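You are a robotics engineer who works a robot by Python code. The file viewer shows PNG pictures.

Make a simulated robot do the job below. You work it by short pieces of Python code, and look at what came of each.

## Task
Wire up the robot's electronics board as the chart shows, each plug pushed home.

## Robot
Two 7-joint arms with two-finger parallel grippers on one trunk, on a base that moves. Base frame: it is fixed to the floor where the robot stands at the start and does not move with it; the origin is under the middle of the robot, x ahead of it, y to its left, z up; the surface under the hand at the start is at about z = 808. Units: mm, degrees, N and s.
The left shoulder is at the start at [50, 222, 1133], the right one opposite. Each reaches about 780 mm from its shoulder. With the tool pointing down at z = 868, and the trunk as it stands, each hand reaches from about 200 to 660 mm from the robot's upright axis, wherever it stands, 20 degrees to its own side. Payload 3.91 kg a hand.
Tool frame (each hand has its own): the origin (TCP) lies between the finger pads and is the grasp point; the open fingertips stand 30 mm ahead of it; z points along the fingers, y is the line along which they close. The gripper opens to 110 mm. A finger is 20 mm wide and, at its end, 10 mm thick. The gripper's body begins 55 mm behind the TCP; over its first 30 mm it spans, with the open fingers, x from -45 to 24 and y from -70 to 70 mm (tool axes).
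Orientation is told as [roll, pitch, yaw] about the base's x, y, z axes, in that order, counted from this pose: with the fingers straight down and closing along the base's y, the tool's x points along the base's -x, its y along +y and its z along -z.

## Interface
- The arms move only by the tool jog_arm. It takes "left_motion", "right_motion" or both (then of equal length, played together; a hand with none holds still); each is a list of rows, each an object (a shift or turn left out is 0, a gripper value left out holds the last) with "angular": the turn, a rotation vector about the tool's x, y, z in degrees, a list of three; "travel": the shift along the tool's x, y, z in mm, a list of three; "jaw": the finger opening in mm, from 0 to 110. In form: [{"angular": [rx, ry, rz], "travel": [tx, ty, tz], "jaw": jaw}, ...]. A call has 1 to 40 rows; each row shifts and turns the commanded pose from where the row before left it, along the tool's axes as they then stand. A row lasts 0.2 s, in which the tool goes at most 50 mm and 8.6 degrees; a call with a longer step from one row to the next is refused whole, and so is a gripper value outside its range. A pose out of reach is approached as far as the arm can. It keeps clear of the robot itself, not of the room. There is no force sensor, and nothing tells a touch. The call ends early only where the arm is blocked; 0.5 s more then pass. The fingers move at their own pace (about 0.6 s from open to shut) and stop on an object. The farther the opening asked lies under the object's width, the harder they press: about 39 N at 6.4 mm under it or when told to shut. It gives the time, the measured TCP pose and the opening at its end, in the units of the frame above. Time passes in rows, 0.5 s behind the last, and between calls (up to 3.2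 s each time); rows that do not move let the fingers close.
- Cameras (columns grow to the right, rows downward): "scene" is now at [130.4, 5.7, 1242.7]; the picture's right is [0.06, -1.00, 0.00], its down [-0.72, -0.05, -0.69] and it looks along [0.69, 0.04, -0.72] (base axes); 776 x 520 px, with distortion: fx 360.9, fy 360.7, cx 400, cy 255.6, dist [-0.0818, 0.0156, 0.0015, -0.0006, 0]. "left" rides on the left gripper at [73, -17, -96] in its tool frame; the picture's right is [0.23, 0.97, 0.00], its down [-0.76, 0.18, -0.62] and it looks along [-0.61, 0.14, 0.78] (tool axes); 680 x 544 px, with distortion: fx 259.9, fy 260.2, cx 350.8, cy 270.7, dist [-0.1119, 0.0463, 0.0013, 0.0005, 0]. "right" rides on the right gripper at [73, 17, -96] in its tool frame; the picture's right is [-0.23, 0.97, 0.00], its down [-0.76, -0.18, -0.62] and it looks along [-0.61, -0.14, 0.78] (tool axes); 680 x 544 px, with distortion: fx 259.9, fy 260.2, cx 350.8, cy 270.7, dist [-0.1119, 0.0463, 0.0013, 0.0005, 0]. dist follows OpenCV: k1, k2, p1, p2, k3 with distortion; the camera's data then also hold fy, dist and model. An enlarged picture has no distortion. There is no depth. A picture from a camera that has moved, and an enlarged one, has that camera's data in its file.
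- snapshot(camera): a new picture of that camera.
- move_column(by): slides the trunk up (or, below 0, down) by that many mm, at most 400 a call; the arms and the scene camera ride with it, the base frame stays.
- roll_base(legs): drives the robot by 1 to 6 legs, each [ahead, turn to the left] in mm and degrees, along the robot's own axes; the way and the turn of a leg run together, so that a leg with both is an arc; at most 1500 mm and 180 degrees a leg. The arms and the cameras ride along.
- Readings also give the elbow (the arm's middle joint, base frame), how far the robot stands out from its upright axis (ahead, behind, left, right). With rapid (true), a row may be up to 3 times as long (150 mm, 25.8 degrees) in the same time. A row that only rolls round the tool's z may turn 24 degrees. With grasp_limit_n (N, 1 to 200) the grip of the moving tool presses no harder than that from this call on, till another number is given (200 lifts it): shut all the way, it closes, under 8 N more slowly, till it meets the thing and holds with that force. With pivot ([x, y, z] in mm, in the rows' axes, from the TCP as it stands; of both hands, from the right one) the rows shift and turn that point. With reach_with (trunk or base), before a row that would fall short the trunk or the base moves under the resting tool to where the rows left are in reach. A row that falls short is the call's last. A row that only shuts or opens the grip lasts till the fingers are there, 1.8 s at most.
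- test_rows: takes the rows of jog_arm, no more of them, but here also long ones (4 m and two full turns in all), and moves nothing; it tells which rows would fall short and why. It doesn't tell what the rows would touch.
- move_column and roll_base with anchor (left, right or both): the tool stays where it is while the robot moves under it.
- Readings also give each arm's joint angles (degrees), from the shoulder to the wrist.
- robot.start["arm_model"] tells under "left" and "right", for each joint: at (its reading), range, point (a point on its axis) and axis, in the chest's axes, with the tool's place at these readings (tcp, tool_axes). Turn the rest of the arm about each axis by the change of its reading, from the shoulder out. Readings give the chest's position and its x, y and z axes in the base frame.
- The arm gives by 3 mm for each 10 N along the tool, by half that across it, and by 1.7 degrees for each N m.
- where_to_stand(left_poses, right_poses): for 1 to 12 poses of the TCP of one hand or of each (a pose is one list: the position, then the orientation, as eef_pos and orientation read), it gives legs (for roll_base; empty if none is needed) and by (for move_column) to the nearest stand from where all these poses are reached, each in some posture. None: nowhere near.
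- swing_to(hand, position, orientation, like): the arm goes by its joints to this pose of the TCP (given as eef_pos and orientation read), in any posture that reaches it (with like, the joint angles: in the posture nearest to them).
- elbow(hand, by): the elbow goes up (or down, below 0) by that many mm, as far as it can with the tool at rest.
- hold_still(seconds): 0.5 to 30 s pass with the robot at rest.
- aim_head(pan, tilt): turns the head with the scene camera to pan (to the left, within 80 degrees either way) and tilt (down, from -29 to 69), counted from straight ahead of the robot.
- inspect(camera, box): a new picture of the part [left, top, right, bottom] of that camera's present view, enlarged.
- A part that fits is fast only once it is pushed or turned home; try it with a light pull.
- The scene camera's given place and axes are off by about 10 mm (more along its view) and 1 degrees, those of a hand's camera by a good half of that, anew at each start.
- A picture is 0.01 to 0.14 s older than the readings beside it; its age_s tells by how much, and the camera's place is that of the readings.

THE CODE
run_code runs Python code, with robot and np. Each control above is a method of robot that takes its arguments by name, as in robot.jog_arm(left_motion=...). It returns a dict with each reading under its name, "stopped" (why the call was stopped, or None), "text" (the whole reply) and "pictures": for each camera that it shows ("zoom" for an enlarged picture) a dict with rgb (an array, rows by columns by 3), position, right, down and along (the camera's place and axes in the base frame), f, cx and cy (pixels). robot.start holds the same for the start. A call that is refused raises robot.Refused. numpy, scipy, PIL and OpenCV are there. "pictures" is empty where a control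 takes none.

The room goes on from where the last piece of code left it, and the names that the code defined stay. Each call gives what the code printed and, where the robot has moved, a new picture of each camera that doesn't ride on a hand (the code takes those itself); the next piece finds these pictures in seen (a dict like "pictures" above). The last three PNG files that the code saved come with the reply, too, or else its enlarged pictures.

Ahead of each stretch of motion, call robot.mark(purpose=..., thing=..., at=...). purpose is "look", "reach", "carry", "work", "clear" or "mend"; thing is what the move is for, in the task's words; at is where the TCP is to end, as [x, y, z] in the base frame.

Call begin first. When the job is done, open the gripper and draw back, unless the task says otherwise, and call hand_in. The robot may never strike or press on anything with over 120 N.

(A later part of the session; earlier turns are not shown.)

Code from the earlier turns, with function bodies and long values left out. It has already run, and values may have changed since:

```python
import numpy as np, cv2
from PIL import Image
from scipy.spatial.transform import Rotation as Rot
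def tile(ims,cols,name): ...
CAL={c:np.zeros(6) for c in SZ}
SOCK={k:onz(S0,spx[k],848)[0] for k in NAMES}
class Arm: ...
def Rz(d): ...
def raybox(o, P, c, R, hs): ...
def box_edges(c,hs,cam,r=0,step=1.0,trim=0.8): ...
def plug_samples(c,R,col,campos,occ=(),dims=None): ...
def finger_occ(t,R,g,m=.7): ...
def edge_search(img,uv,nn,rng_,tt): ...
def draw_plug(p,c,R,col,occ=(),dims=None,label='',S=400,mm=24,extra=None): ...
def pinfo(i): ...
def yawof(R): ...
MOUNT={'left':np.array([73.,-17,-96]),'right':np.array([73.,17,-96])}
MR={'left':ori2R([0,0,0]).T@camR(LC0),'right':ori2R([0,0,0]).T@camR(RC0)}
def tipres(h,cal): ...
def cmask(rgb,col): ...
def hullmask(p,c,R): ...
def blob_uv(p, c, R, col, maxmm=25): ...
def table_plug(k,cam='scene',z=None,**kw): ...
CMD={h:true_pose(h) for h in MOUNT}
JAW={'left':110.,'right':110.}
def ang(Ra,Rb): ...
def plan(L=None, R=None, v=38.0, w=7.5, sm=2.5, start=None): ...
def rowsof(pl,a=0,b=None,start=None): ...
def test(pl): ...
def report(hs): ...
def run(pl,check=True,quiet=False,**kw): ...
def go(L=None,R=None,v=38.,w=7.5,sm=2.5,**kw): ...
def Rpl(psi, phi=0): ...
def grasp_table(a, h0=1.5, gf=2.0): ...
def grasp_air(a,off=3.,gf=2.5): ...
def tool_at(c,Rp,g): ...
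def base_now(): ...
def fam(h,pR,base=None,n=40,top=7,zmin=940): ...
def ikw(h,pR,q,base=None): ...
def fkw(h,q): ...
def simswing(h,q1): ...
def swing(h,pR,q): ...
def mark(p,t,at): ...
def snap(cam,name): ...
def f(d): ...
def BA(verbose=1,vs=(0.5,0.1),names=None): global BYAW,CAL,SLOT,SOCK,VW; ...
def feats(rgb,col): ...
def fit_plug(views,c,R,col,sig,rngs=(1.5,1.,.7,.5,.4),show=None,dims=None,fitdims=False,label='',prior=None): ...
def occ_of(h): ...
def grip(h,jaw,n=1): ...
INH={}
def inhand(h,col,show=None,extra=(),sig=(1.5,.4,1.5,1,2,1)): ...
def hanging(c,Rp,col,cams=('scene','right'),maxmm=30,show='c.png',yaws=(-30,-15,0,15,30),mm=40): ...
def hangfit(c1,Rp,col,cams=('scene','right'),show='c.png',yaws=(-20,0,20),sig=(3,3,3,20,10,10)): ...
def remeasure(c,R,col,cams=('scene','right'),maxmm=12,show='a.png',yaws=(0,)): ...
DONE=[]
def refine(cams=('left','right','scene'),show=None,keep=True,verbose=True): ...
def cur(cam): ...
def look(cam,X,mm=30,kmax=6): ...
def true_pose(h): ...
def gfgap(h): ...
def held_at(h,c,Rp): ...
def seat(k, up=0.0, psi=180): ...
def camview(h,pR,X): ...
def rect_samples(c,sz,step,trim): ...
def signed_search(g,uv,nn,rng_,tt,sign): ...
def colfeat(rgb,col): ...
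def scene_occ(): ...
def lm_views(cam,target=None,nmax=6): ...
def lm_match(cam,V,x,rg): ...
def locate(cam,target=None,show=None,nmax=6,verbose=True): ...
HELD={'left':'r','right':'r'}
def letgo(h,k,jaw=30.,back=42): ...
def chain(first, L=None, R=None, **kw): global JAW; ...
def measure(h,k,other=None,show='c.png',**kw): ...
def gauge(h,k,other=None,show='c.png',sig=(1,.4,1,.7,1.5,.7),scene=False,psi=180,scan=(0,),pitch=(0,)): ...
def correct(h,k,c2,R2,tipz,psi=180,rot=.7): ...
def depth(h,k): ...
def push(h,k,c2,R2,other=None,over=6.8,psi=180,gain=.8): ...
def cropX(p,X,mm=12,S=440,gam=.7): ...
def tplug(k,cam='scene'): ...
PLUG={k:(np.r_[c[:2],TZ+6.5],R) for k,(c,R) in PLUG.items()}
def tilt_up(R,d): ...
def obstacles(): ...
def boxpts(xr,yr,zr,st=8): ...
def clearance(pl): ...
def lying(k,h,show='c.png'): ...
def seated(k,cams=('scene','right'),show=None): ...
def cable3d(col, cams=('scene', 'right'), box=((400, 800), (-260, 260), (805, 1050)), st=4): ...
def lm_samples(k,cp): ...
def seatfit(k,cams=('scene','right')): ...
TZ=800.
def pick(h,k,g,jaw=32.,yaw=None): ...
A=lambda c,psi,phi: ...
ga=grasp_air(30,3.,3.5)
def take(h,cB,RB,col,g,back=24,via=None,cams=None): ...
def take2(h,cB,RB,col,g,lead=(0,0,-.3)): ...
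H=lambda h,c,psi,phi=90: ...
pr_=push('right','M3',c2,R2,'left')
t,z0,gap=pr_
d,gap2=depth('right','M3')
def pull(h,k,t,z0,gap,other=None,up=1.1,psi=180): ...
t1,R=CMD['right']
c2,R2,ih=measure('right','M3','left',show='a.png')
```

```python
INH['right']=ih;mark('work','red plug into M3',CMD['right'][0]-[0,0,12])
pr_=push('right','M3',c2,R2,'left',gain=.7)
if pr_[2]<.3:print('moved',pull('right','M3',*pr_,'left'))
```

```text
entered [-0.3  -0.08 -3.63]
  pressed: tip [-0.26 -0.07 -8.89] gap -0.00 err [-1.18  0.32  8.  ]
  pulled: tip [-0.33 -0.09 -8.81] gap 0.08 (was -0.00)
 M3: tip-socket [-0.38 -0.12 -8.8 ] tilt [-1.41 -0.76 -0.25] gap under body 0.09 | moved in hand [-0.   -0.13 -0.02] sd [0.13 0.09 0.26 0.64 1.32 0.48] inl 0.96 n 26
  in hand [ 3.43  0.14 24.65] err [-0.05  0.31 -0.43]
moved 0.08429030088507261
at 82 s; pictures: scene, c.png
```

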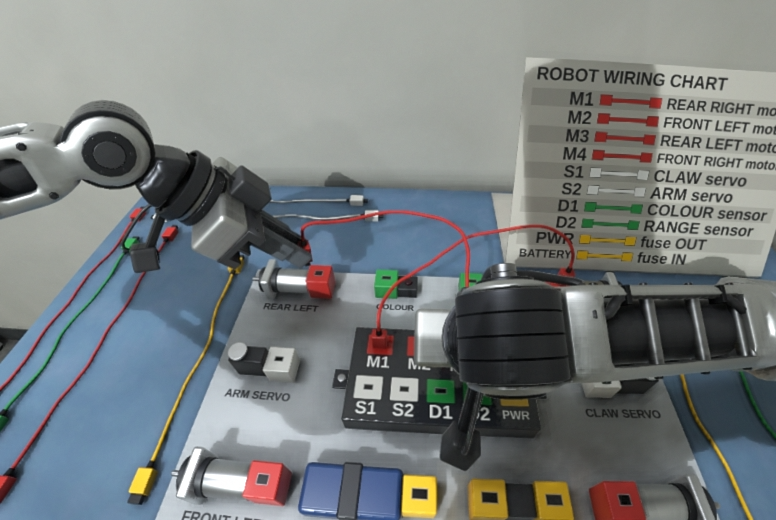

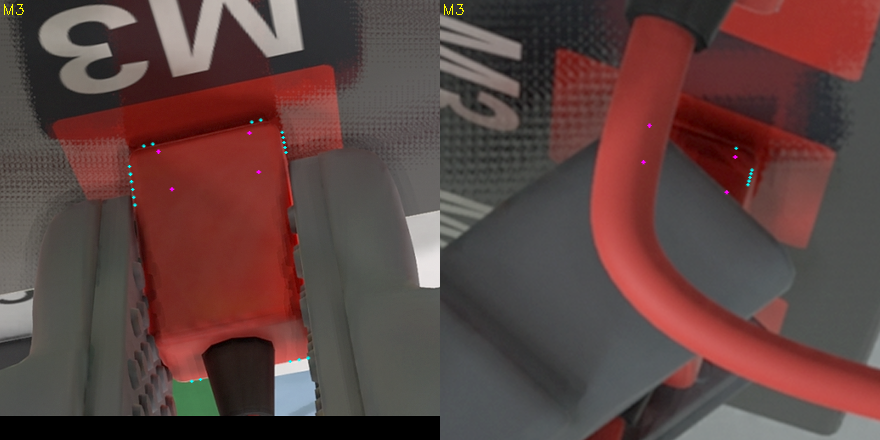

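```python
def letgo(h,k,jaw=30.,back=36,tilt=8,dz=.9):
    t,R=CMD[h];t=t-[0,0,dz];DONE.append(k);HELD.pop(h,None)
    return [(t,R,jaw),(t,R,jaw)],(t-R[:,2]*back+[0,0,4],tilt_up(R,tilt),jaw)
def camview(h,pR,X):
    t,R=pR[:2];jw=pR[2] if len(pR)>2 else 17;cp=t+R@(MOUNT[h]+MR[h]@CAL[h][:3]);c=(X-cp)@(R@MR[h]);uv=c[:2]/c[2]*260+[351,271]
    oc=finger_occ(t,R,jw,3)+([(t+R@[0,0,30],R,np.array([14,10,22.]))] if jw<20 else []);d=X-cp
    return 'uv',uv.round(),'blocked',any(raybox(cp,X[None],*o)[0] for o in oc),'elev %.0f az %.0f dist %.0f'%(np.degrees(np.arcsin(-d[2]/np.linalg.norm(d))),np.degrees(np.arctan2(d[1],d[0])),np.linalg.norm(d)),'cam',cp.round()
op,bk=letgo('right','M3')
vw=tool_at([500,-75,905],Rpl(238,90),ga)+(70.,);print(camview('right',vw,SOCK['RL']+[0,0,5]))
Lw=[None,held_at('left',*seat('RL',32)),held_at('left',*seat('RL',12.5))]
pl=chain({'right':op},Lw,[bk,vw],v=[25,30,12],sm=2.5);clearance(pl)
mark('carry','red plug to the rear left motor',Lw[-1][0]);run(pl)
c2,R2,ih=measure('left','RL','right',scan=(-4,-2,0,2),sig=(1.5,.7,1.5,1.5,3,1.5));snap('right','a.png');
```

```text
('uv', array([384., 289.]), 'blocked', False, 'elev 17 az 56 dist 409', 'cam', array([ 424., -175.,  971.]))
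 clear right 17 {'finger': (5.0, 1, [538, -67, 843]), 'body': (53.6, 2, [507, -43, 917]), 'cam': (56.5, 2, [405, -50, 895])}
 clear left 17 {'finger': (18.4, 17, [630, 137, 865]), 'body': (72.4, 17, [579, 93, 925]), 'cam': (60.1, 17, [506, 154, 902])}
rows 17 t 86.8 chest z 1134.4
 right: cmd [495.05 -82.92 927.48] err [ 0.04  1.22 -1.25] rot [-0.32 -0.04  0.2 ] eef-err [-0.65 -0.58 -0.68] gap 69.7 q [ 72  53 -82 142  62 -69  32] elb [ 414 -452 1075]
 left: cmd [620.98 150.02 893.68] err [ 2.06 -0.08  0.5 ] rot [-0.17  0.31 -0.12] eef-err [ 1.12 -1.32  0.02] gap 16.0 q [ 72  48 -88 126  39 -81  82] elb [ 436  430 1067]
 RL: tip-socket [-1.71 -0.14  4.41] tilt [0.62 5.51 1.34] gap under body 13.21 | moved in hand [-0.32 -0.09  1.27] sd [0.08 0.1  0.18 0.6  0.65 0.32] inl 0.64 n 90
  in hand [-2.54 -0.18 29.22] err [ 1.68 -0.31  0.48]
at 87 s; pictures: scene, c.png, a.png
```

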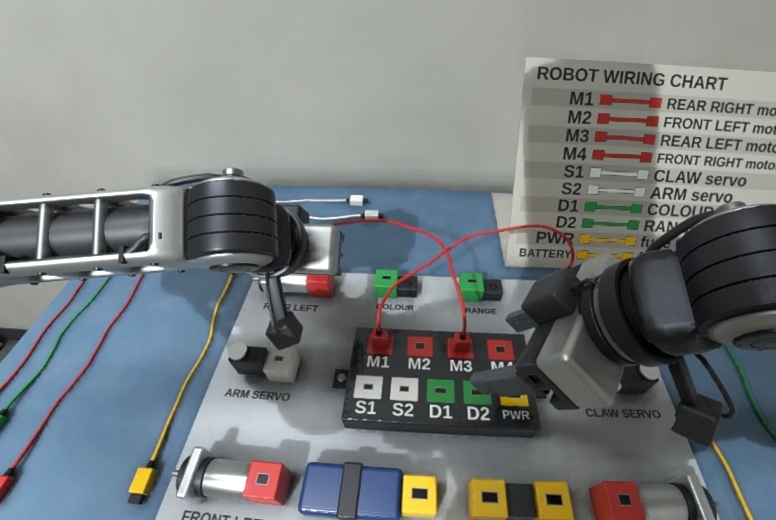

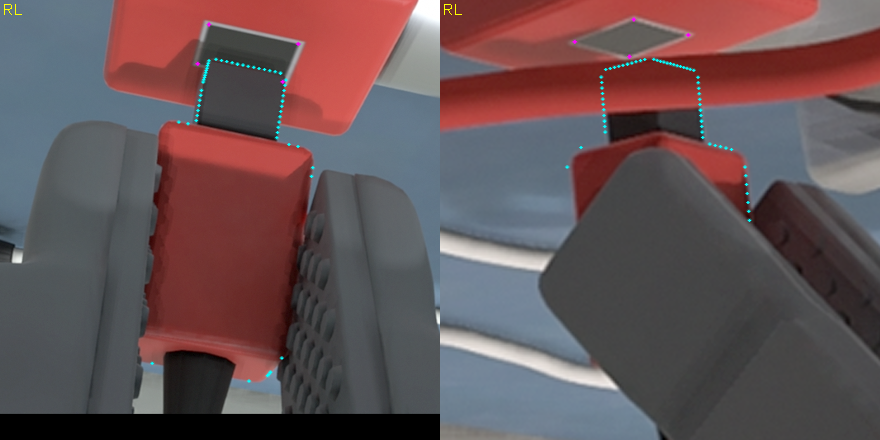

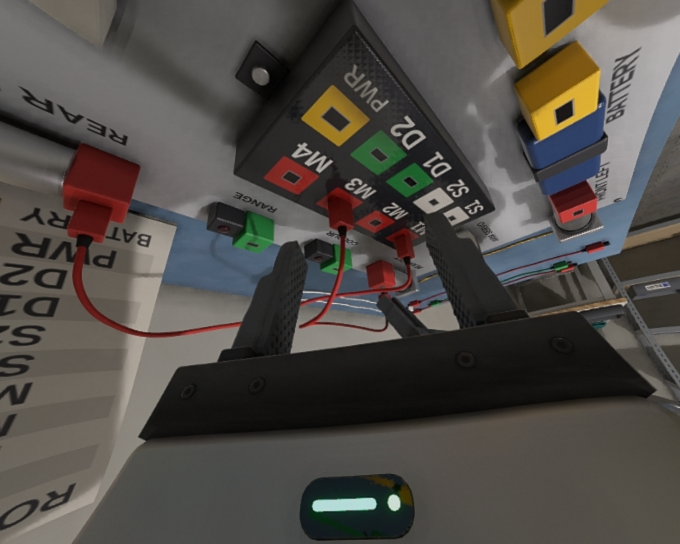

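```python
cA,RA=c2,R2
cU,RU,ihU=gauge('left','RL','right',scan=(-4,-3,-2,-1,0),sig=(1.5,.7,1.5,.5,.3,.5),show=None)
p=look('right',cA,22);ims=[]
for c_,R_ in((cA,RA),(cU,RU)):
    im=draw_plug(p,c_,R_,'r',(),None,'',S=660,mm=24,extra=np.array([SOCK['RL']+[0,0,z] for z in range(0,50,3)]));ims.append(im)
tile(ims,2,'a.png')
```

```text
RL: tip-socket [-1.21 -0.21  4.4 ] tilt [0.2  0.32 0.05] gap under body 13.30 | moved in hand [-0.41 -0.14  2.67] sd [0.09 0.12 0.16 0.45 0.29 0.36] inl 0.47 n 77
at 87 s; pictures: a.png
```

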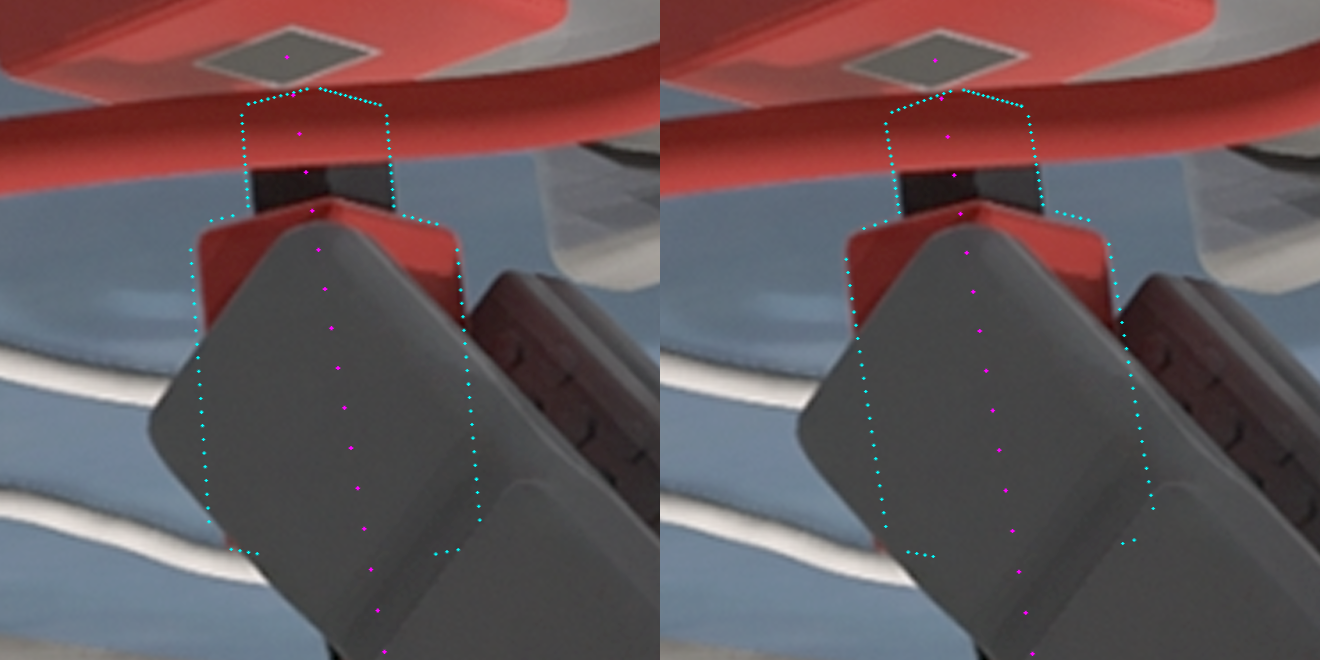

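```python
Q=Rot.from_euler('y',2.0,degrees=True).as_matrix();fr=cU+RU[:,0]*12+[.1,0,0];R2=Q@RU;c2=fr-R2[:,0]*12
t,R=true_pose('left');INH['left']=(R.T@(c2-t),R.T@R2)
w=correct('left','RL',c2,R2,1.3,rot=.9);mark('work','red plug into the rear left motor',w[0]-[0,0,11]);go([w],v=5,sm=1)
c2,R2,ih=measure('left','RL','right',sig=(.7,.4,.7,.5,.7,.5))
```

```text
rows 2 t 87.6 chest z 1134.4
 left: cmd [620.86 150.37 889.86] err [ 0.93 -0.62  0.57] rot [-0.29  0.35 -0.04] eef-err [0.34 0.03 0.24] gap 16.0 q [ 71  48 -89 126  35 -80  83] elb [ 432  430 1066]
 RL: tip-socket [-0.89  0.35  1.21] tilt [0.12 0.44 0.29] gap under body 10.11 | moved in hand [-0.08  0.07 -0.06] sd [0.08 0.09 0.18 0.43 0.46 0.27] inl 0.65 n 93
  in hand [-1.96 -0.19 28.63] err [0.81 0.07 0.39]
at 88 s; pictures: scene, c.png
```

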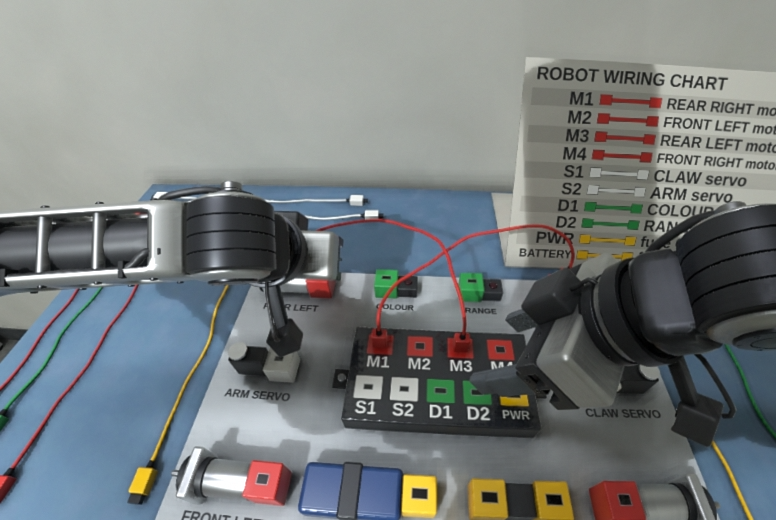

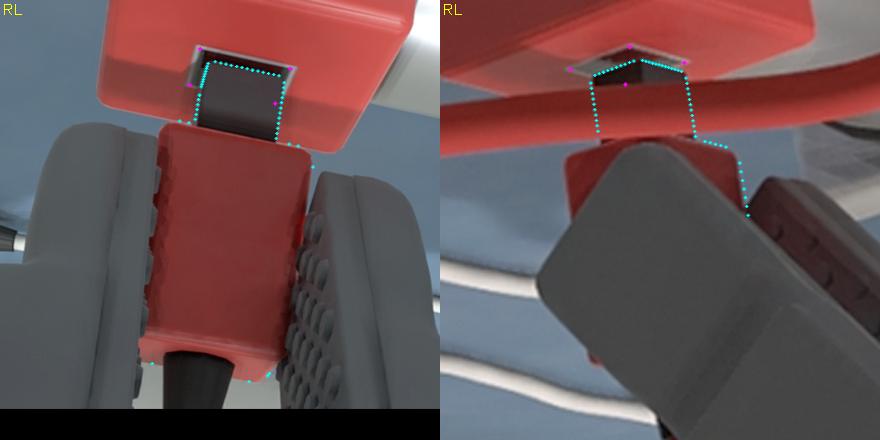

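```python
INH['left']=ih
pr_=push('left','RL',c2,R2,'right',gain=1.)
if pr_[2]<.3:print('moved',pull('left','RL',*pr_,'right'))
```

```text
entered [ 0.46  0.2  -2.85]
  pressed: tip [ 0.18  0.21 -9.1 ] gap -0.20 err [-0.87  0.33  7.46]
  pulled: tip [ 0.31  0.22 -9.17] gap -0.27 (was -0.20)
 RL: tip-socket [ 0.56 -0.07 -9.16] tilt [-0.04 -0.01  0.45] gap under body -0.26 | moved in hand [ 0.02  0.18 -0.21] sd [0.15 0.11 0.41 0.66 1.43 0.49] inl 0.71 n 10
  in hand [-2.11 -0.37 28.77] err [ 0.93  0.17 -0.79]
moved -0.06690160887706043
at 91 s; pictures: scene, c.png
```

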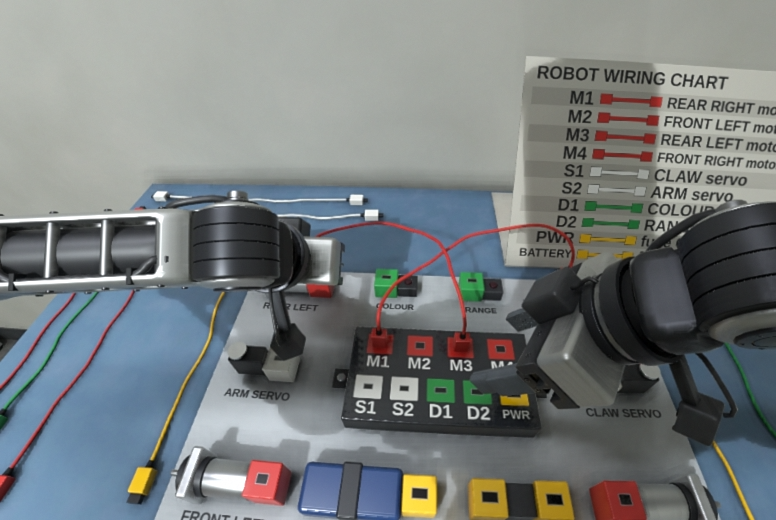

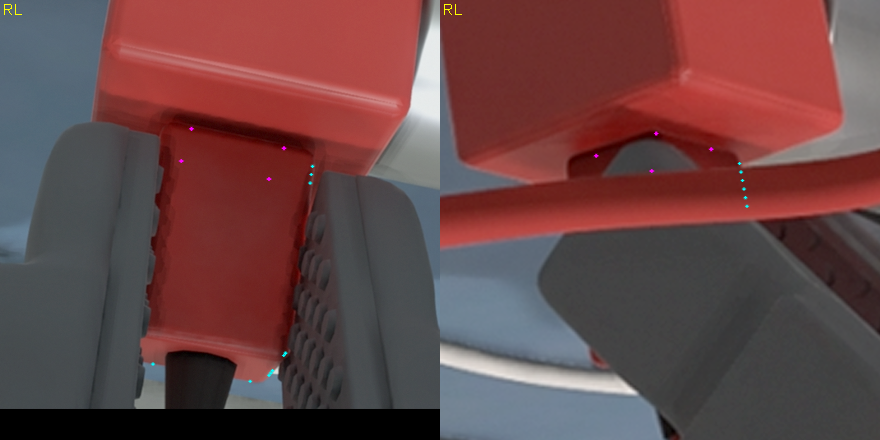

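```python
g=grasp_table(35,1.2,2.5)
PLUG['rB0']=(np.array([352,451.,TZ+6.5]),Rz(180))
print('pick rB0');fam('left',tool_at(*PLUG['rB0'],g))
print('lifted');fam('left',tool_at([430,60,1240],Rpl(180,55),g))
print('FL far');fam('left',tool_at(*seat('FL',0,0),g))
print('FR far');fam('right',tool_at(*seat('FR',0,0),ga))
print('R take near');fam('right',tool_at([500,40,940],Rpl(180,90),ga))
print('COL far');fam('left',tool_at(*seat('COL',0,0),g))
```

```text
pick rB0
    l 1 m9 [ 55 -14  89  95  70  94  98] elb [292 169 967]
    l 1 m9 [ 63 -14  97  95  63  88 101] elb [310 171 996]
    l 1 m10 [ 65 -13 100  95  61  86 102] elb [ 315  172 1006]
    l 1 m4 [  54   79  -87   95  -84  111 -163] elb [ 112  511 1089]
    l -1 m9 [  51  -14   83   95 -106  -99  -84] elb [279 171 949]
    l -1 m11 [  88   77 -128   95  102 -104   16] elb [ 133  508 1118]
    l -1 m3 [  50   79  -82   95   95 -112   17] elb [ 110  511 1086]
    l -1 m3 [  50   79  -82   95   95 -112   17] elb [ 110  511 1086]
lifted
    l 1 m4 [ 166   22 -112   98  -21   97 -114] elb [ 124  316 1406]
    l 1 m5 [138  24 -76  98 -38 110 -90] elb [ 234  324 1344]
    l 1 m7 [142  24 -81  98 -36 108 -93] elb [ 219  327 1354]
    l 1 m12 [ 151   25  -93   98  -31  103 -101] elb [ 185  329 1376]
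    l -1 m3 [ 167   22 -112   98  160  -97   65] elb [ 121  315 1407]
    l -1 m3 [ 135   23  -73   98  140 -112   92] elb [ 244  321 1336]
    l -1 m3 [ 135   23  -73   98  140 -112   92] elb [ 244  321 1336]
    l -1 m11 [ 150   25  -91   98  148 -104   80] elb [ 190  330 1373]
FL far
    l 1 m12 [ 111   33 -135  124  -54   63   63] elb [ 294  375 1210]
    l 1 m3 [ 46  42 -62 124 -83 112  82] elb [224 409 979]
    l 1 m8 [ 53  44 -70 124 -80 107  81] elb [ 234  417 1002]
    l 1 m19 [ 68  47 -86 124 -75  96  78] elb [ 253  425 1051]
    l -1 m3 [  46   42  -62  124   97 -112  -98] elb [224 409 979]
    l -1 m3 [  46   42  -62  124   97 -112  -99] elb [224 410 979]
    l -1 m4 [  47   43  -63  124   98 -111  -99] elb [226 411 983]
    l -1 m7 [  51   44  -68  124   99 -108  -99] elb [232 416 997]
FR far
    r 1 m3 [ 119   40 -144  131  -60   59   62] elb [ 266 -403 1232]
    r 1 m13 [ 102   51 -124  131  -70   74   70] elb [ 248 -443 1163]
    r 1 m13 [  83   56 -103  131  -76   87   74] elb [ 231 -458 1106]
    r 1 m13 [ 72  57 -91 131 -79  93  75] elb [ 222 -460 1077]
    r -1 m3 [  41   51  -56  132   94 -112 -102] elb [ 190 -443  989]
    r -1 m3 [  41   51  -56  132   94 -112 -102] elb [ 190 -443  990]
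    r -1 m4 [  42   51  -57  132   94 -111 -102] elb [ 191 -444  992]
    r -1 m12 [  75   57  -94  132  102  -91 -105] elb [ 224 -460 1084]
R take near
    r 1 m16 [  95    3  -94  124 -114   99  -60] elb [ 347 -216 1159]
    r 1 m13 [  92    3  -93  124 -115  102  -61] elb [ 348 -217 1144]
    r 1 m5 [  84    3  -87  124 -121  110  -65] elb [ 347 -217 1102]
    r 1 m10 [  90    3  -91  124 -117  105  -62] elb [ 348 -217 1130]
    r -1 m20 [ 118   -2 -108  124   78  -77  128] elb [ 316 -194 1265]
    r -1 m4 [  82    3  -86  124   58 -111  114] elb [ 346 -216 1094]
    r -1 m12 [  91    3  -92  124   64 -103  119] elb [ 348 -217 1138]
    r -1 m11 [  90    3  -91  124   63 -104  118] elb [ 348 -217 1132]
COL far
    l 1 m10 [  88   -9 -137   24  -32  102   25] elb [ 341  164 1107]
    l 1 m10 [  84   -6 -116   24  -52  105   29] elb [ 342  173 1095]
    l 1 m3 [ 78  -5 -84  24 -84 112  32] elb [ 338  178 1071]
    l 1 m3 [ 78  -5 -86  24 -82 112  31] elb [ 339  178 1073]
    l -1 m11 [  86   -7 -123   24  134 -104 -152] elb [ 342  171 1099]
    l -1 m8 [  83   -5 -110   24  122 -107 -150] elb [ 341  175 1090]
    l -1 m3 [  78   -5  -84   24   96 -112 -149] elb [ 338  177 1071]
at 91 s; pictures: none, as the robot has not moved
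```

```python
PLUG['rB0']=(np.array([353.5,448.8,TZ+6.5]),Rz(180.4));pg,Rg=tool_at(*PLUG['rB0'],g)
op,bk=letgo('left','RL')
Lw=[bk,(np.array([540,270,985.]),Rpl(178,62)@g[1],36),(pg+[25,-25,95],Rpl(180,14)@g[1],36),(pg+[0,0,22],Rg,36)]
waitR=tool_at([480,-95,985],Rpl(200,85),ga)+(55.,)
pl=chain({'left':op},Lw,[None,None,waitR],v=[25,40,40,25],sm=2.5);clearance(pl);print(test(pl))
```

```text
clear right 20 {'finger': (50.0, 7, [537, -83, 907]), 'body': (124.2, 7, [504, -99, 980]), 'cam': (104.5, 1, [423, -183, 950])}
 clear left 20 {'finger': (4.7, 1, [632, 175, 851]), 'body': (46.6, 20, [480, 428, 847]), 'cam': (43.0, 1, [507, 154, 884])}
right hand would fall short: row 10, 11, 12, 13, 14, 15 (row 10: joint 4 at its end (1 is at the shoulder); short by 6.0 mm and 2.0 degrees; the last pose is in reach with the trunk moved by -100.0 mm; with reach_with the robot looks for a place from which the rows are in reach)
at 91 s; pictures: scene
```

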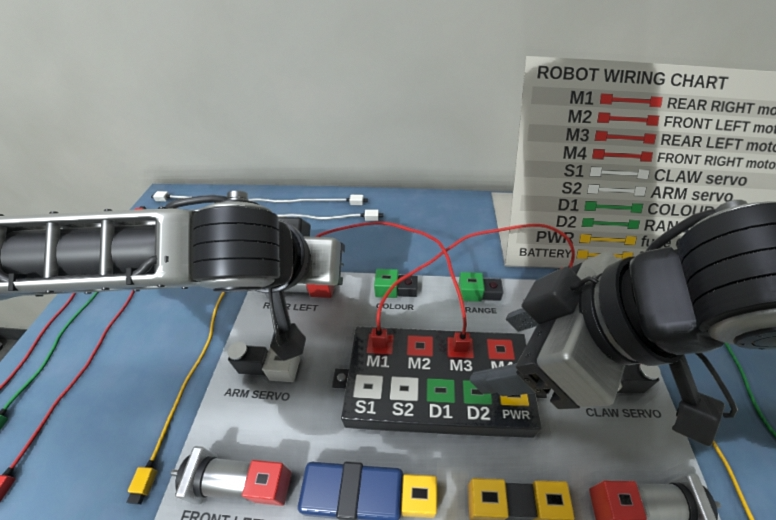

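```python
pl=chain({'left':op},Lw,None,v=[25,40,40,25],sm=2.5)
mark('reach','red lead for M2 - front left motor',pg);run(pl);snap('left','a.png')
print(test(plan(None,[tool_at([480,30,945],Rpl(180,90),ga),tool_at([500,45,935],Rpl(180,90),ga),tool_at(*seat('M2',30),ga),tool_at(*seat('M2',-7),ga)])))
T=lambda c,psi,phi=90:tool_at(c,Rpl(psi,phi),g)
Lt=[T([354,449,807],180,0),T([362,447,840],180,0),T([420,420,980],180,40),T([440,380,1130],180,80),T([450,300,1235],180,85),T([452,45,1240],180,85),T([480,170,1080],135),T([500,190,925],95),T([420,165,905],30),T([385,149,880],0),T([385,149,852],0)]
pl=plan(Lt);print(test(pl))
locate('scene');locate('right');V=cable3d('r',st=3)
```

```text
rows 20 t 95.6 chest z 1132.5
 left: cmd [374.31 448.95 848.6 ] err [-0.63 -1.53 -0.79] rot [ 0.   -0.04  0.05] eef-err [ 0.09 -0.65 -0.5 ] gap 35.0 q [  67   81  -98   98   99 -112   18] elb [ 287  512 1105]
every row is in reach
left hand would fall short: row 11, 12, 13, 15, 16, 17, 18, 25 (row 11: the arm would meet the robot's body; short by 13.0 mm and 0.0 degrees; another posture of the arm reaches the last pose; with reach_with the robot looks for a place from which the rows are in reach)
  scene ['BAT', 'FIN', 'FL', 'FOUT', 'S2', 'D1', 'S1', 'D2', 'FR', 'PWR', 'M2', 'M1'] [-0.08  0.24 -0.03 -0.02 -0.01  0.  ] inl 0.87 sd [0.25 0.31 0.12]
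  right ['PWR', 'D2', 'M4', 'D1', 'M3', 'BAT'] [ 0.54  0.16  0.39 -0.03 -0.06  0.06] inl 0.93 sd [0.11 0.12 0.15]
at 96 s; pictures: scene, a.png
```

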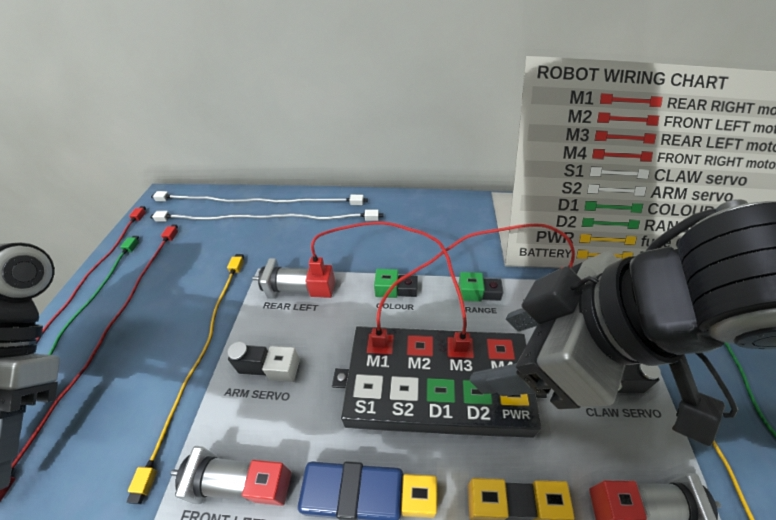

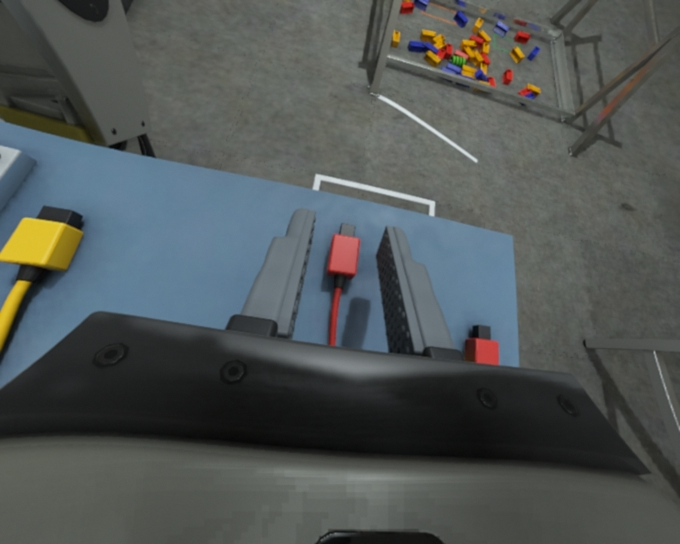

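```python
pick('left','rB0',g)
A=lambda c,psi,phi=90:held_at('left',c,Rpl(psi,phi))
for xa,ya,ph in((480,150,85),(480,150,70),(470,170,90)):
    L=[A([362,447,840],180,0),A([430,430,980],180,40),A([500,420,1130],180,ph),A([500,330,1230],180,ph),A([xa,ya,1240],180,ph)]
    print(xa,ya,ph,test(plan(L)))
    print('   then',test(plan(L+[A([500,185,1080],150),A([510,195,925],100),A([420,165,905],30),A([385,149,880],0),A([385,149,852],0)])))
```

```text
rB0 [353.45 449.18 806.5 ] shift [-0.05  0.38 -0.  ] yaw -180.0 inl 0.81
 clear left 7 {'finger': (2.1, 7, [356, 432, 802]), 'body': (24.1, 7, [480, 429, 824]), 'cam': (121.1, 4, [431, 419, 921])}
rows 7 t 97.4 chest z 1132.5
 left: cmd [374.89 450.72 826.1 ] err [ 0.26 -1.02  0.07] rot [-0.04  0.06 -0.14] eef-err [-0.79 -0.22 -0.4 ] gap 16.0 q [  65   79  -99   95   98 -109   17] elb [ 301  509 1096]
  in hand [-3.57 -0.02 29.91] planned [-4.53  0.   28.58] 0.75
  gf (np.float64(4.12), np.float64(11.04))
480 150 85 every row is in reach
   then left hand would fall short: row 14, 15, 16 (row 14: joint 4 at its end (1 is at the shoulder); short by 23.0 mm and 5.0 degrees; another posture of the arm reaches the last pose; with reach_with the robot looks for a place from which the rows are in reach)
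480 150 70 every row is in reach
   then left hand would fall short: row 13, 14, 15, 24 (row 13: joint 4 at its end (1 is at the shoulder); short by 9.0 mm and 2.0 degrees; another posture of the arm reaches the last pose; with reach_with the robot looks for a place from which the rows are in reach)
470 170 90 every row is in reach
   then left hand would fall short: row 14, 15, 16 (row 14: joint 4 at its end (1 is at the shoulder); short by 35.0 mm and 7.0 degrees; another posture of the arm reaches the last pose; with reach_with the robot looks for a place from which the rows are in reach)
at 97 s; pictures: scene, b.png, c.png
```

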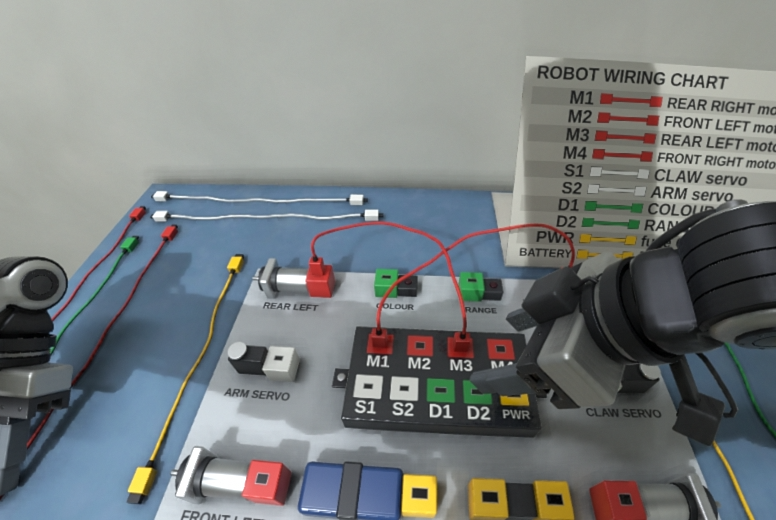

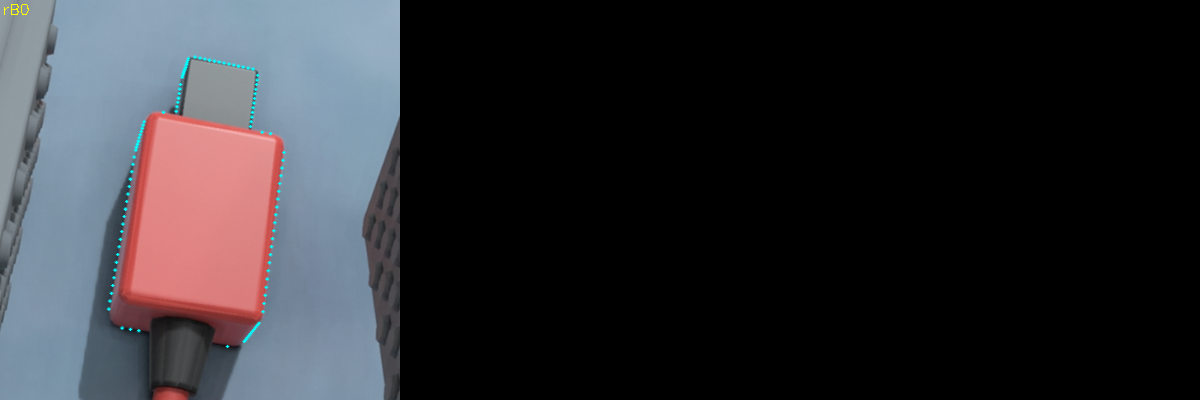

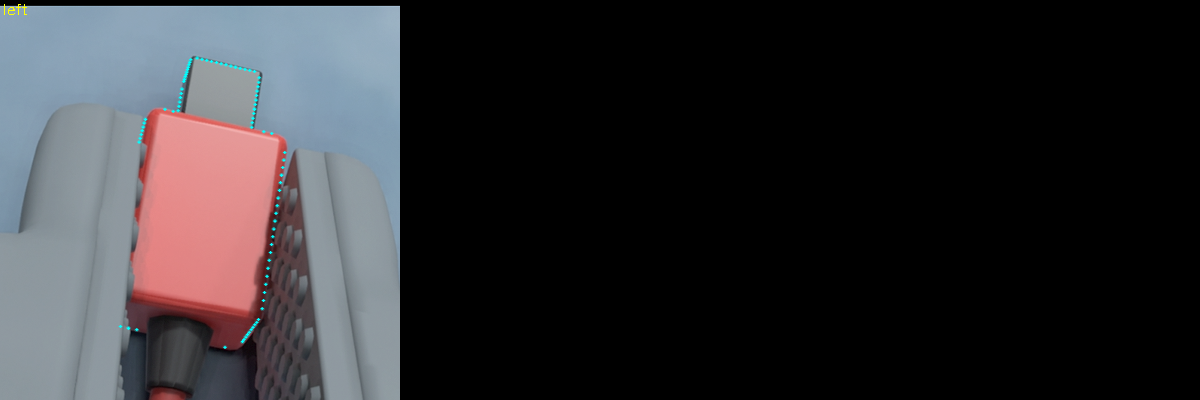

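```python
L=[A([362,447,840],180,0),A([430,435,980],180,40),A([520,430,1130],180,78),A([505,340,1230],180,80),A([475,150,1245],180,80)]
pl=plan(L,v=[20,38,35,32,30],sm=4);clearance(pl)
mark('carry','red lead for M2 - front left motor',L[-1][0]);run(pl);snap('right','a.png');
```

```text
clear left 27 {'finger': (4.8, 1, [357, 432, 805]), 'body': (26.8, 1, [481, 429, 827]), 'cam': (123.8, 1, [432, 419, 924])}
rows 27 t 103.6 chest z 1134.3
 left: cmd [ 459.08  150.53 1270.56] err [ 0.85 -3.   -0.43] rot [-0.14  0.44  0.03] eef-err [ 0.12 -3.03 -0.26] gap 15.9 q [ 150   44  -85  114  127 -104   77] elb [ 344  413 1332]
at 104 s; pictures: scene, a.png
```

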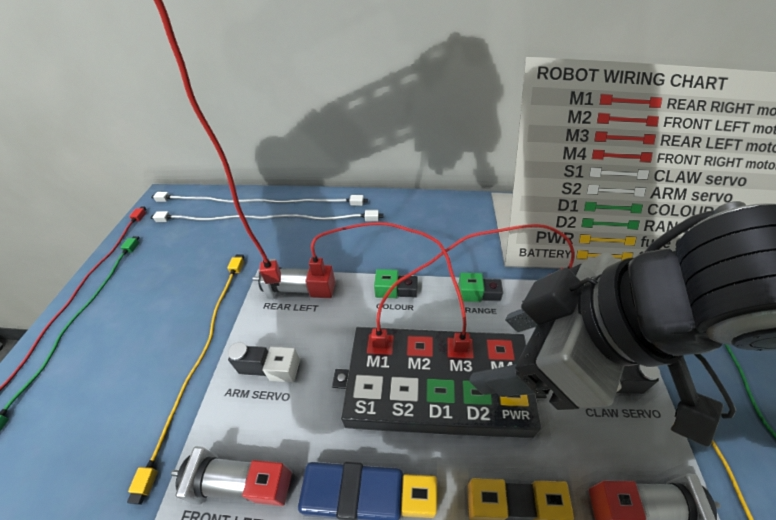

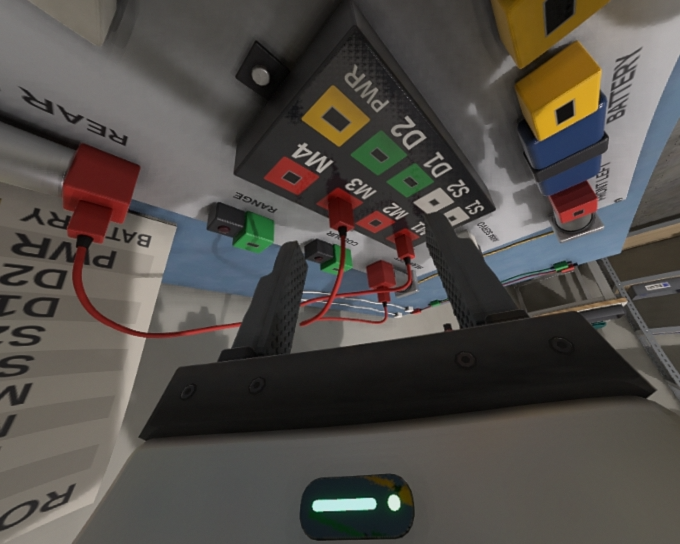

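```python
locate('scene',verbose=False);locate('right',verbose=False);snap('scene','a.png');snap('right','b.png')
cB,RB=remeasure(np.array([530,150,932.]),Rpl(180,90),'r',maxmm=30,show='c.png',yaws=(-15,0,15))
```

```text
blob [536.19 157.94 932.04] [1.1 1.1] [0.82, 0.05]
 plug [537.97 158.33 931.08] nose [-0.02 -0.   -1.  ] top-face yaw -169.1 inl 0.75 sd [1.01 0.68 0.58 0.72 0.39 0.33]
at 107 s; pictures: a.png, b.png, c.png
```

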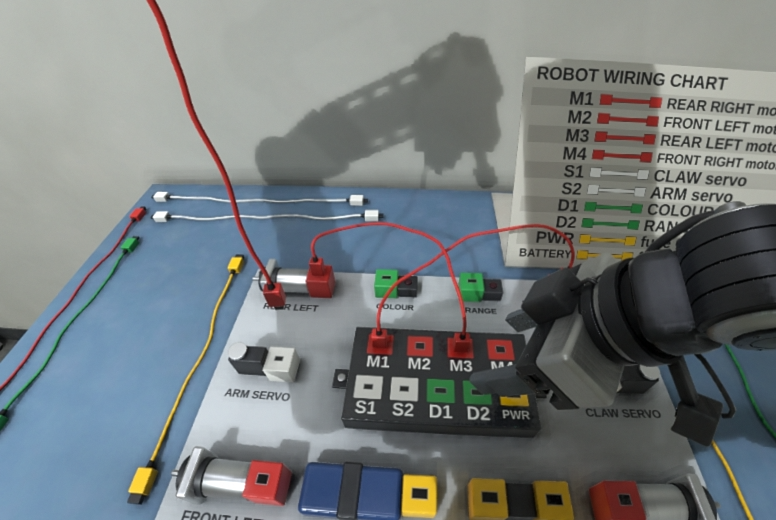

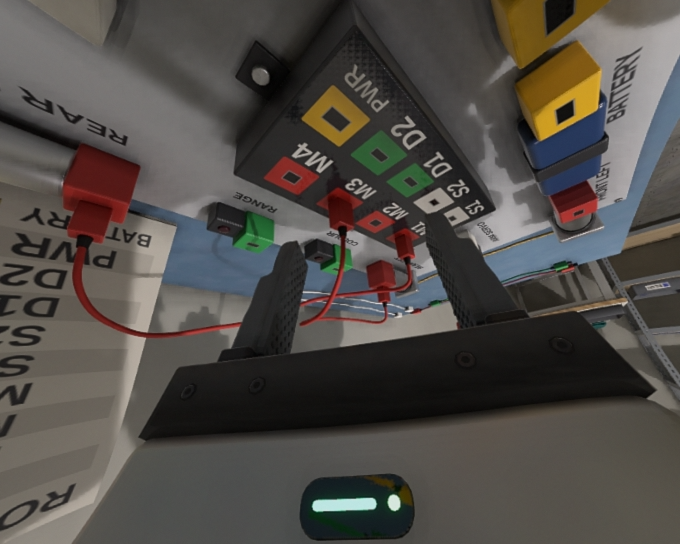

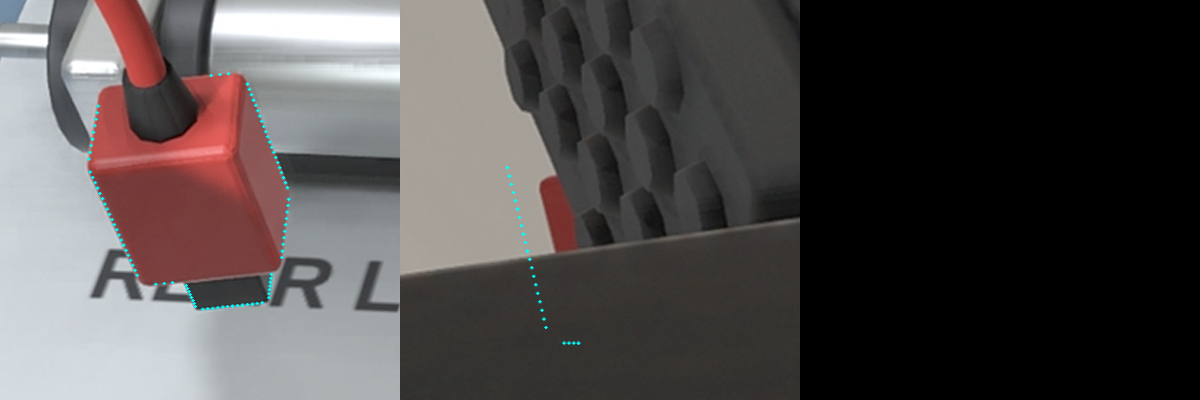

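```python
cB=cB+[-3,-2,3];mark('reach','other plug of the red lead',tool_at(cB,RB,ga)[0])
cB,RB=take('right',cB,RB,'r',ga,back=28,via=[tool_at([482,-10,955],Rpl(215,88),ga)+(55.,)])
```

```text
clear right 11 {'finger': (49.9, 1, [535, -79, 910]), 'body': (125.8, 1, [502, -95, 984]), 'cam': (107.6, 1, [424, -182, 952])}
rows 11 t 109.8 chest z 1134.4
 right: cmd [498.77 149.27 968.51] err [0.01 1.61 0.2 ] rot [-0.03  0.08 -0.02] eef-err [ 0.13 -0.27  0.19] gap 42.9 q [ 89 -13 -89 103  61 -98 102] elb [ 514 -135 1131]
 blob [536.16 156.17 931.14] [1.51 1.51] [0.0, 0.84]
 plug [527.8  153.68 935.54] nose [-0.04  0.01 -1.  ] top-face yaw -167.5 inl 0.87 sd [0.18 0.05 0.41 0.42 0.83 0.15]
at 110 s; pictures: scene, a.png
```

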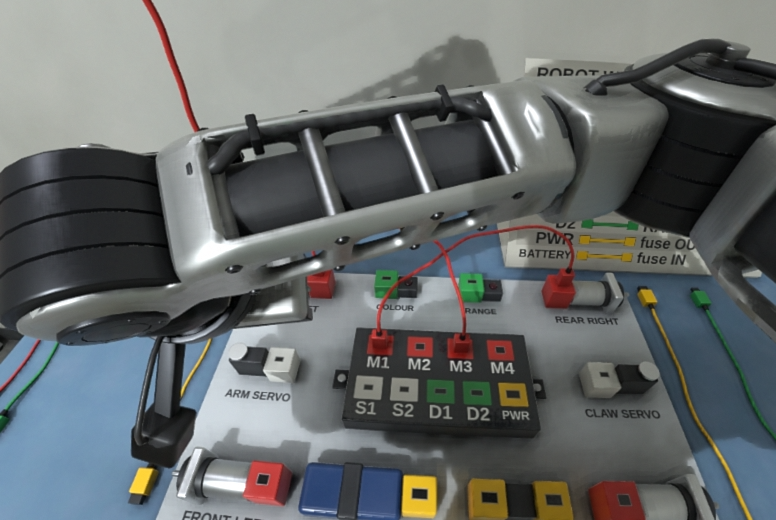

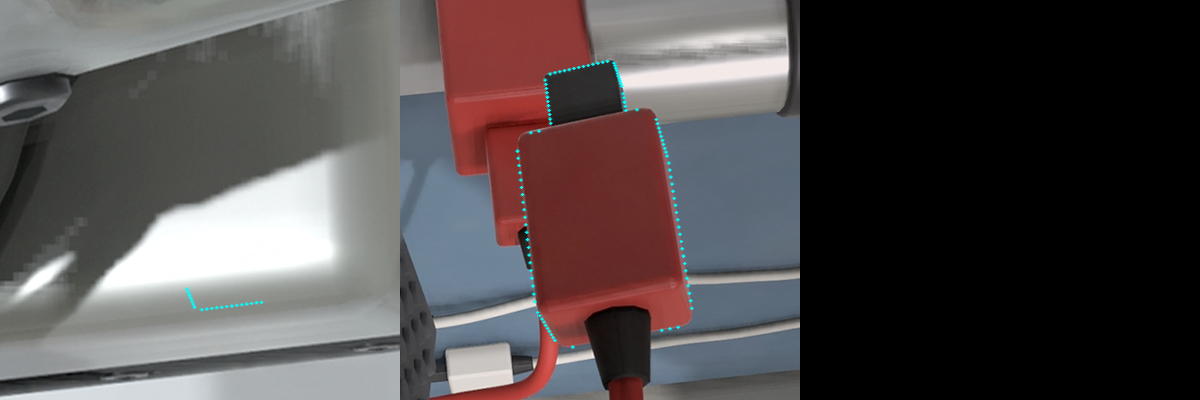

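```python
cB,RB=hangfit(cB,RB,'r',cams=('right',),yaws=(0,),show='a.png',sig=(5,5,5,10,5,5))
def take2(h,cB,RB,col,g,lead=(0,0,-.3),extra=('scene',)):
    key='L' if h=='left' else 'R';e=true_pose(h)[0]-CMD[h][0];pg,Rg=tool_at(cB+lead-e,RB,g);assert np.linalg.norm(pg-CMD[h][0])<50
    pl=plan(**{key:[(pg,Rg,30.)]},v=14,sm=1.5);pl[h]+=[(pg,Rg,30.),(pg,Rg,5.),(pg,Rg,5.)];run(pl)
    locate(h,verbose=False)
    for cm in extra:locate(cm,verbose=False)
    t,R=true_pose(h);HELD[h]=col
    INH[h]=(R.T@(cB+lead-t),g[1].T);print('  expected',INH[h][0])
    INH[h],i=inhand(h,col,'b.png',extra=extra,sig=(1.5,1,.5,.7,1.5,.7));print('  in hand',INH[h][0],i['inl'],'gf',gfgap(h))
take2('right',cB,RB,'r',ga,lead=(-.5,0,-.3),extra=())
H=lambda h,c,psi,phi=90:held_at(h,c,Rpl(psi,phi))
Lw=[H('left',[520,190,1160],150,70),H('left',[530,200,1010],110,78),H('left',[520,195,915],95)]
print(camview('left',Lw[-1],SOCK['M2']+[0,0,5]))
for c_,ps in(([480,180,905],80),([470,175,905],70),([490,190,910],100)):print(c_,ps,camview('left',H('left',c_,ps),SOCK['M2']+[0,0,5]))
```

```text
plug [528.04 153.7  935.37] nose [-0.03  0.01 -1.  ] top-face yaw -167.4 inl 0.9 sd [0.25 0.08 0.57 0.5  0.87 0.17]
rows 7 t 111.6 chest z 1134.4
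 right: cmd [518.88 150.45 957.09] err [0.76 1.65 0.66] rot [ 0.02 -0.13 -0.34] eef-err [0.12 0.25 0.41] gap 16.0 q [ 87 -11 -90 100  59 -94  98] elb [ 517 -147 1120]
  expected [ 3.13 -0.27 23.9 ]
  in hand [ 2.7  -0.21 24.44] 0.16 gf (np.float64(3.68), np.float64(3.86))
('uv', array([333., 246.]), 'blocked', True, 'elev 22 az -82 dist 343', 'cam', array([496., 321., 971.]))
[480, 180, 905] 80 ('uv', array([403., 260.]), 'blocked', True, 'elev 21 az -80 dist 328', 'cam', array([489., 308., 961.]))
[470, 175, 905] 70 ('uv', array([439., 259.]), 'blocked', False, 'elev 22 az -82 dist 319', 'cam', array([501., 299., 961.]))
[490, 190, 910] 100 ('uv', array([343., 252.]), 'blocked', True, 'elev 21 az -74 dist 342', 'cam', array([455., 313., 966.]))
at 112 s; pictures: scene, a.png, b.png
```

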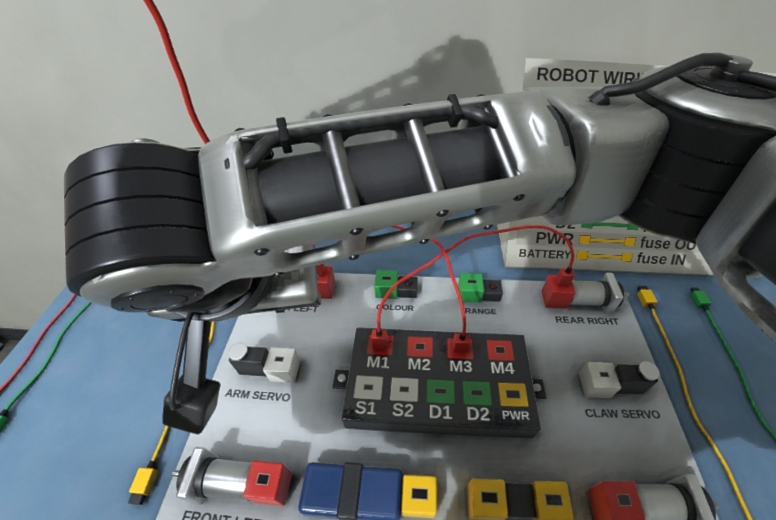

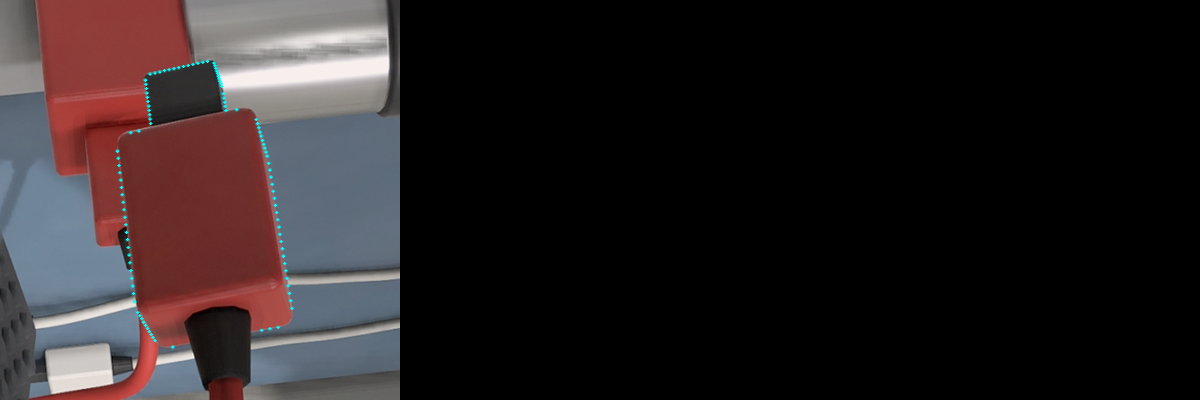

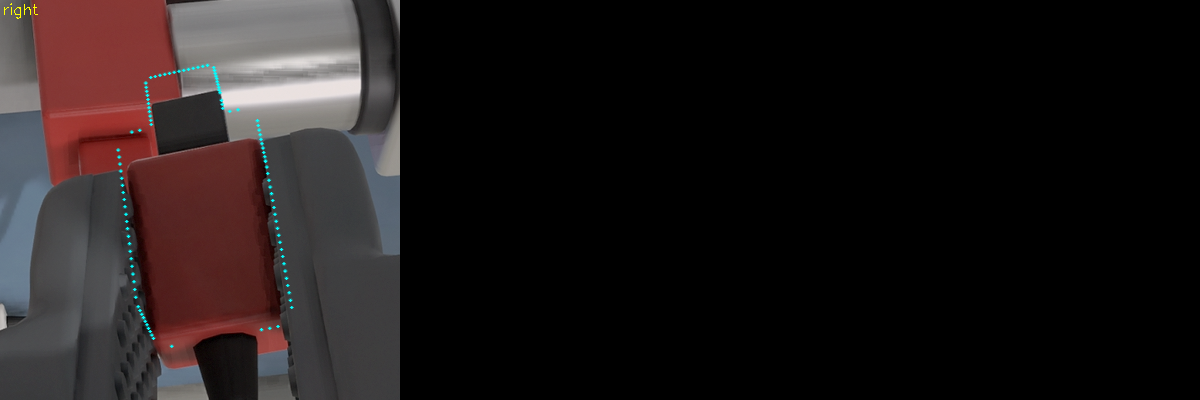

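```python
def inhand_search(h,col,xs=(-4,-2,0,2),zs=(-4,-2,0,2),ps=(0,),sig=(1.5,.4,1.5,1,3,1),show='b.png',extra=()):
    t,R=true_pose(h);ci,Ri=INH[h];c,Rp=t+R@ci,R@Ri
    own=[(t+R@[0,s*(8.5-.6+8),-13],R,np.array([10.3,8,43.3])) for s in(-1,1)]
    vs=[(look(h,c+Rp@[4,0,0],24),own)]+[(look(cm,c,26),own) for cm in extra];out=[]
    for x in xs:
        for z in zs:
            for p_ in ps:
                o=fit_plug(vs,c+Rp@[x,0,z],Rp@Rot.from_euler('y',p_,degrees=True).as_matrix(),col,sig,rngs=(1.2,.8,.5,.4));out.append((o[2]['inl']*o[2]['n'],o))
    out.sort(key=lambda o:-o[0])
    for s,(c2,R2,i) in out[:4]:print('  ',round(s),i['inl'],R.T@(c2-t),'pitch',Rot.from_matrix(Rp.T@R2).as_rotvec(degrees=True))
    c2,R2,i=out[0][1];tile(i['ims'],2,show);return R.T@(c2-t),R.T@R2
ih=inhand_search('right','r',xs=(-4,-2.5,-1),zs=(-5,-2.5,0),ps=(-6,0,6));INH['right']=ih;print(gfgap('right'))
p=look('right',true_pose('right')[0]+true_pose('right')[1]@ih[0],35);Image.fromarray(p['rgb']).save('a.png')
```

```text
44 0.94 [-2.3  -0.45 26.09] pitch [ 0.12 -3.38 -0.33]
   44 0.96 [-1.56 -0.36 25.23] pitch [ 0.22 -1.44 -0.23]
   44 0.96 [-1.47 -0.32 25.08] pitch [ 0.23 -1.43 -0.16]
   44 0.96 [-1.66 -0.39 25.38] pitch [ 0.22 -1.62 -0.28]
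(np.float64(2.28), np.float64(8.49))
at 112 s; pictures: b.png, a.png
```

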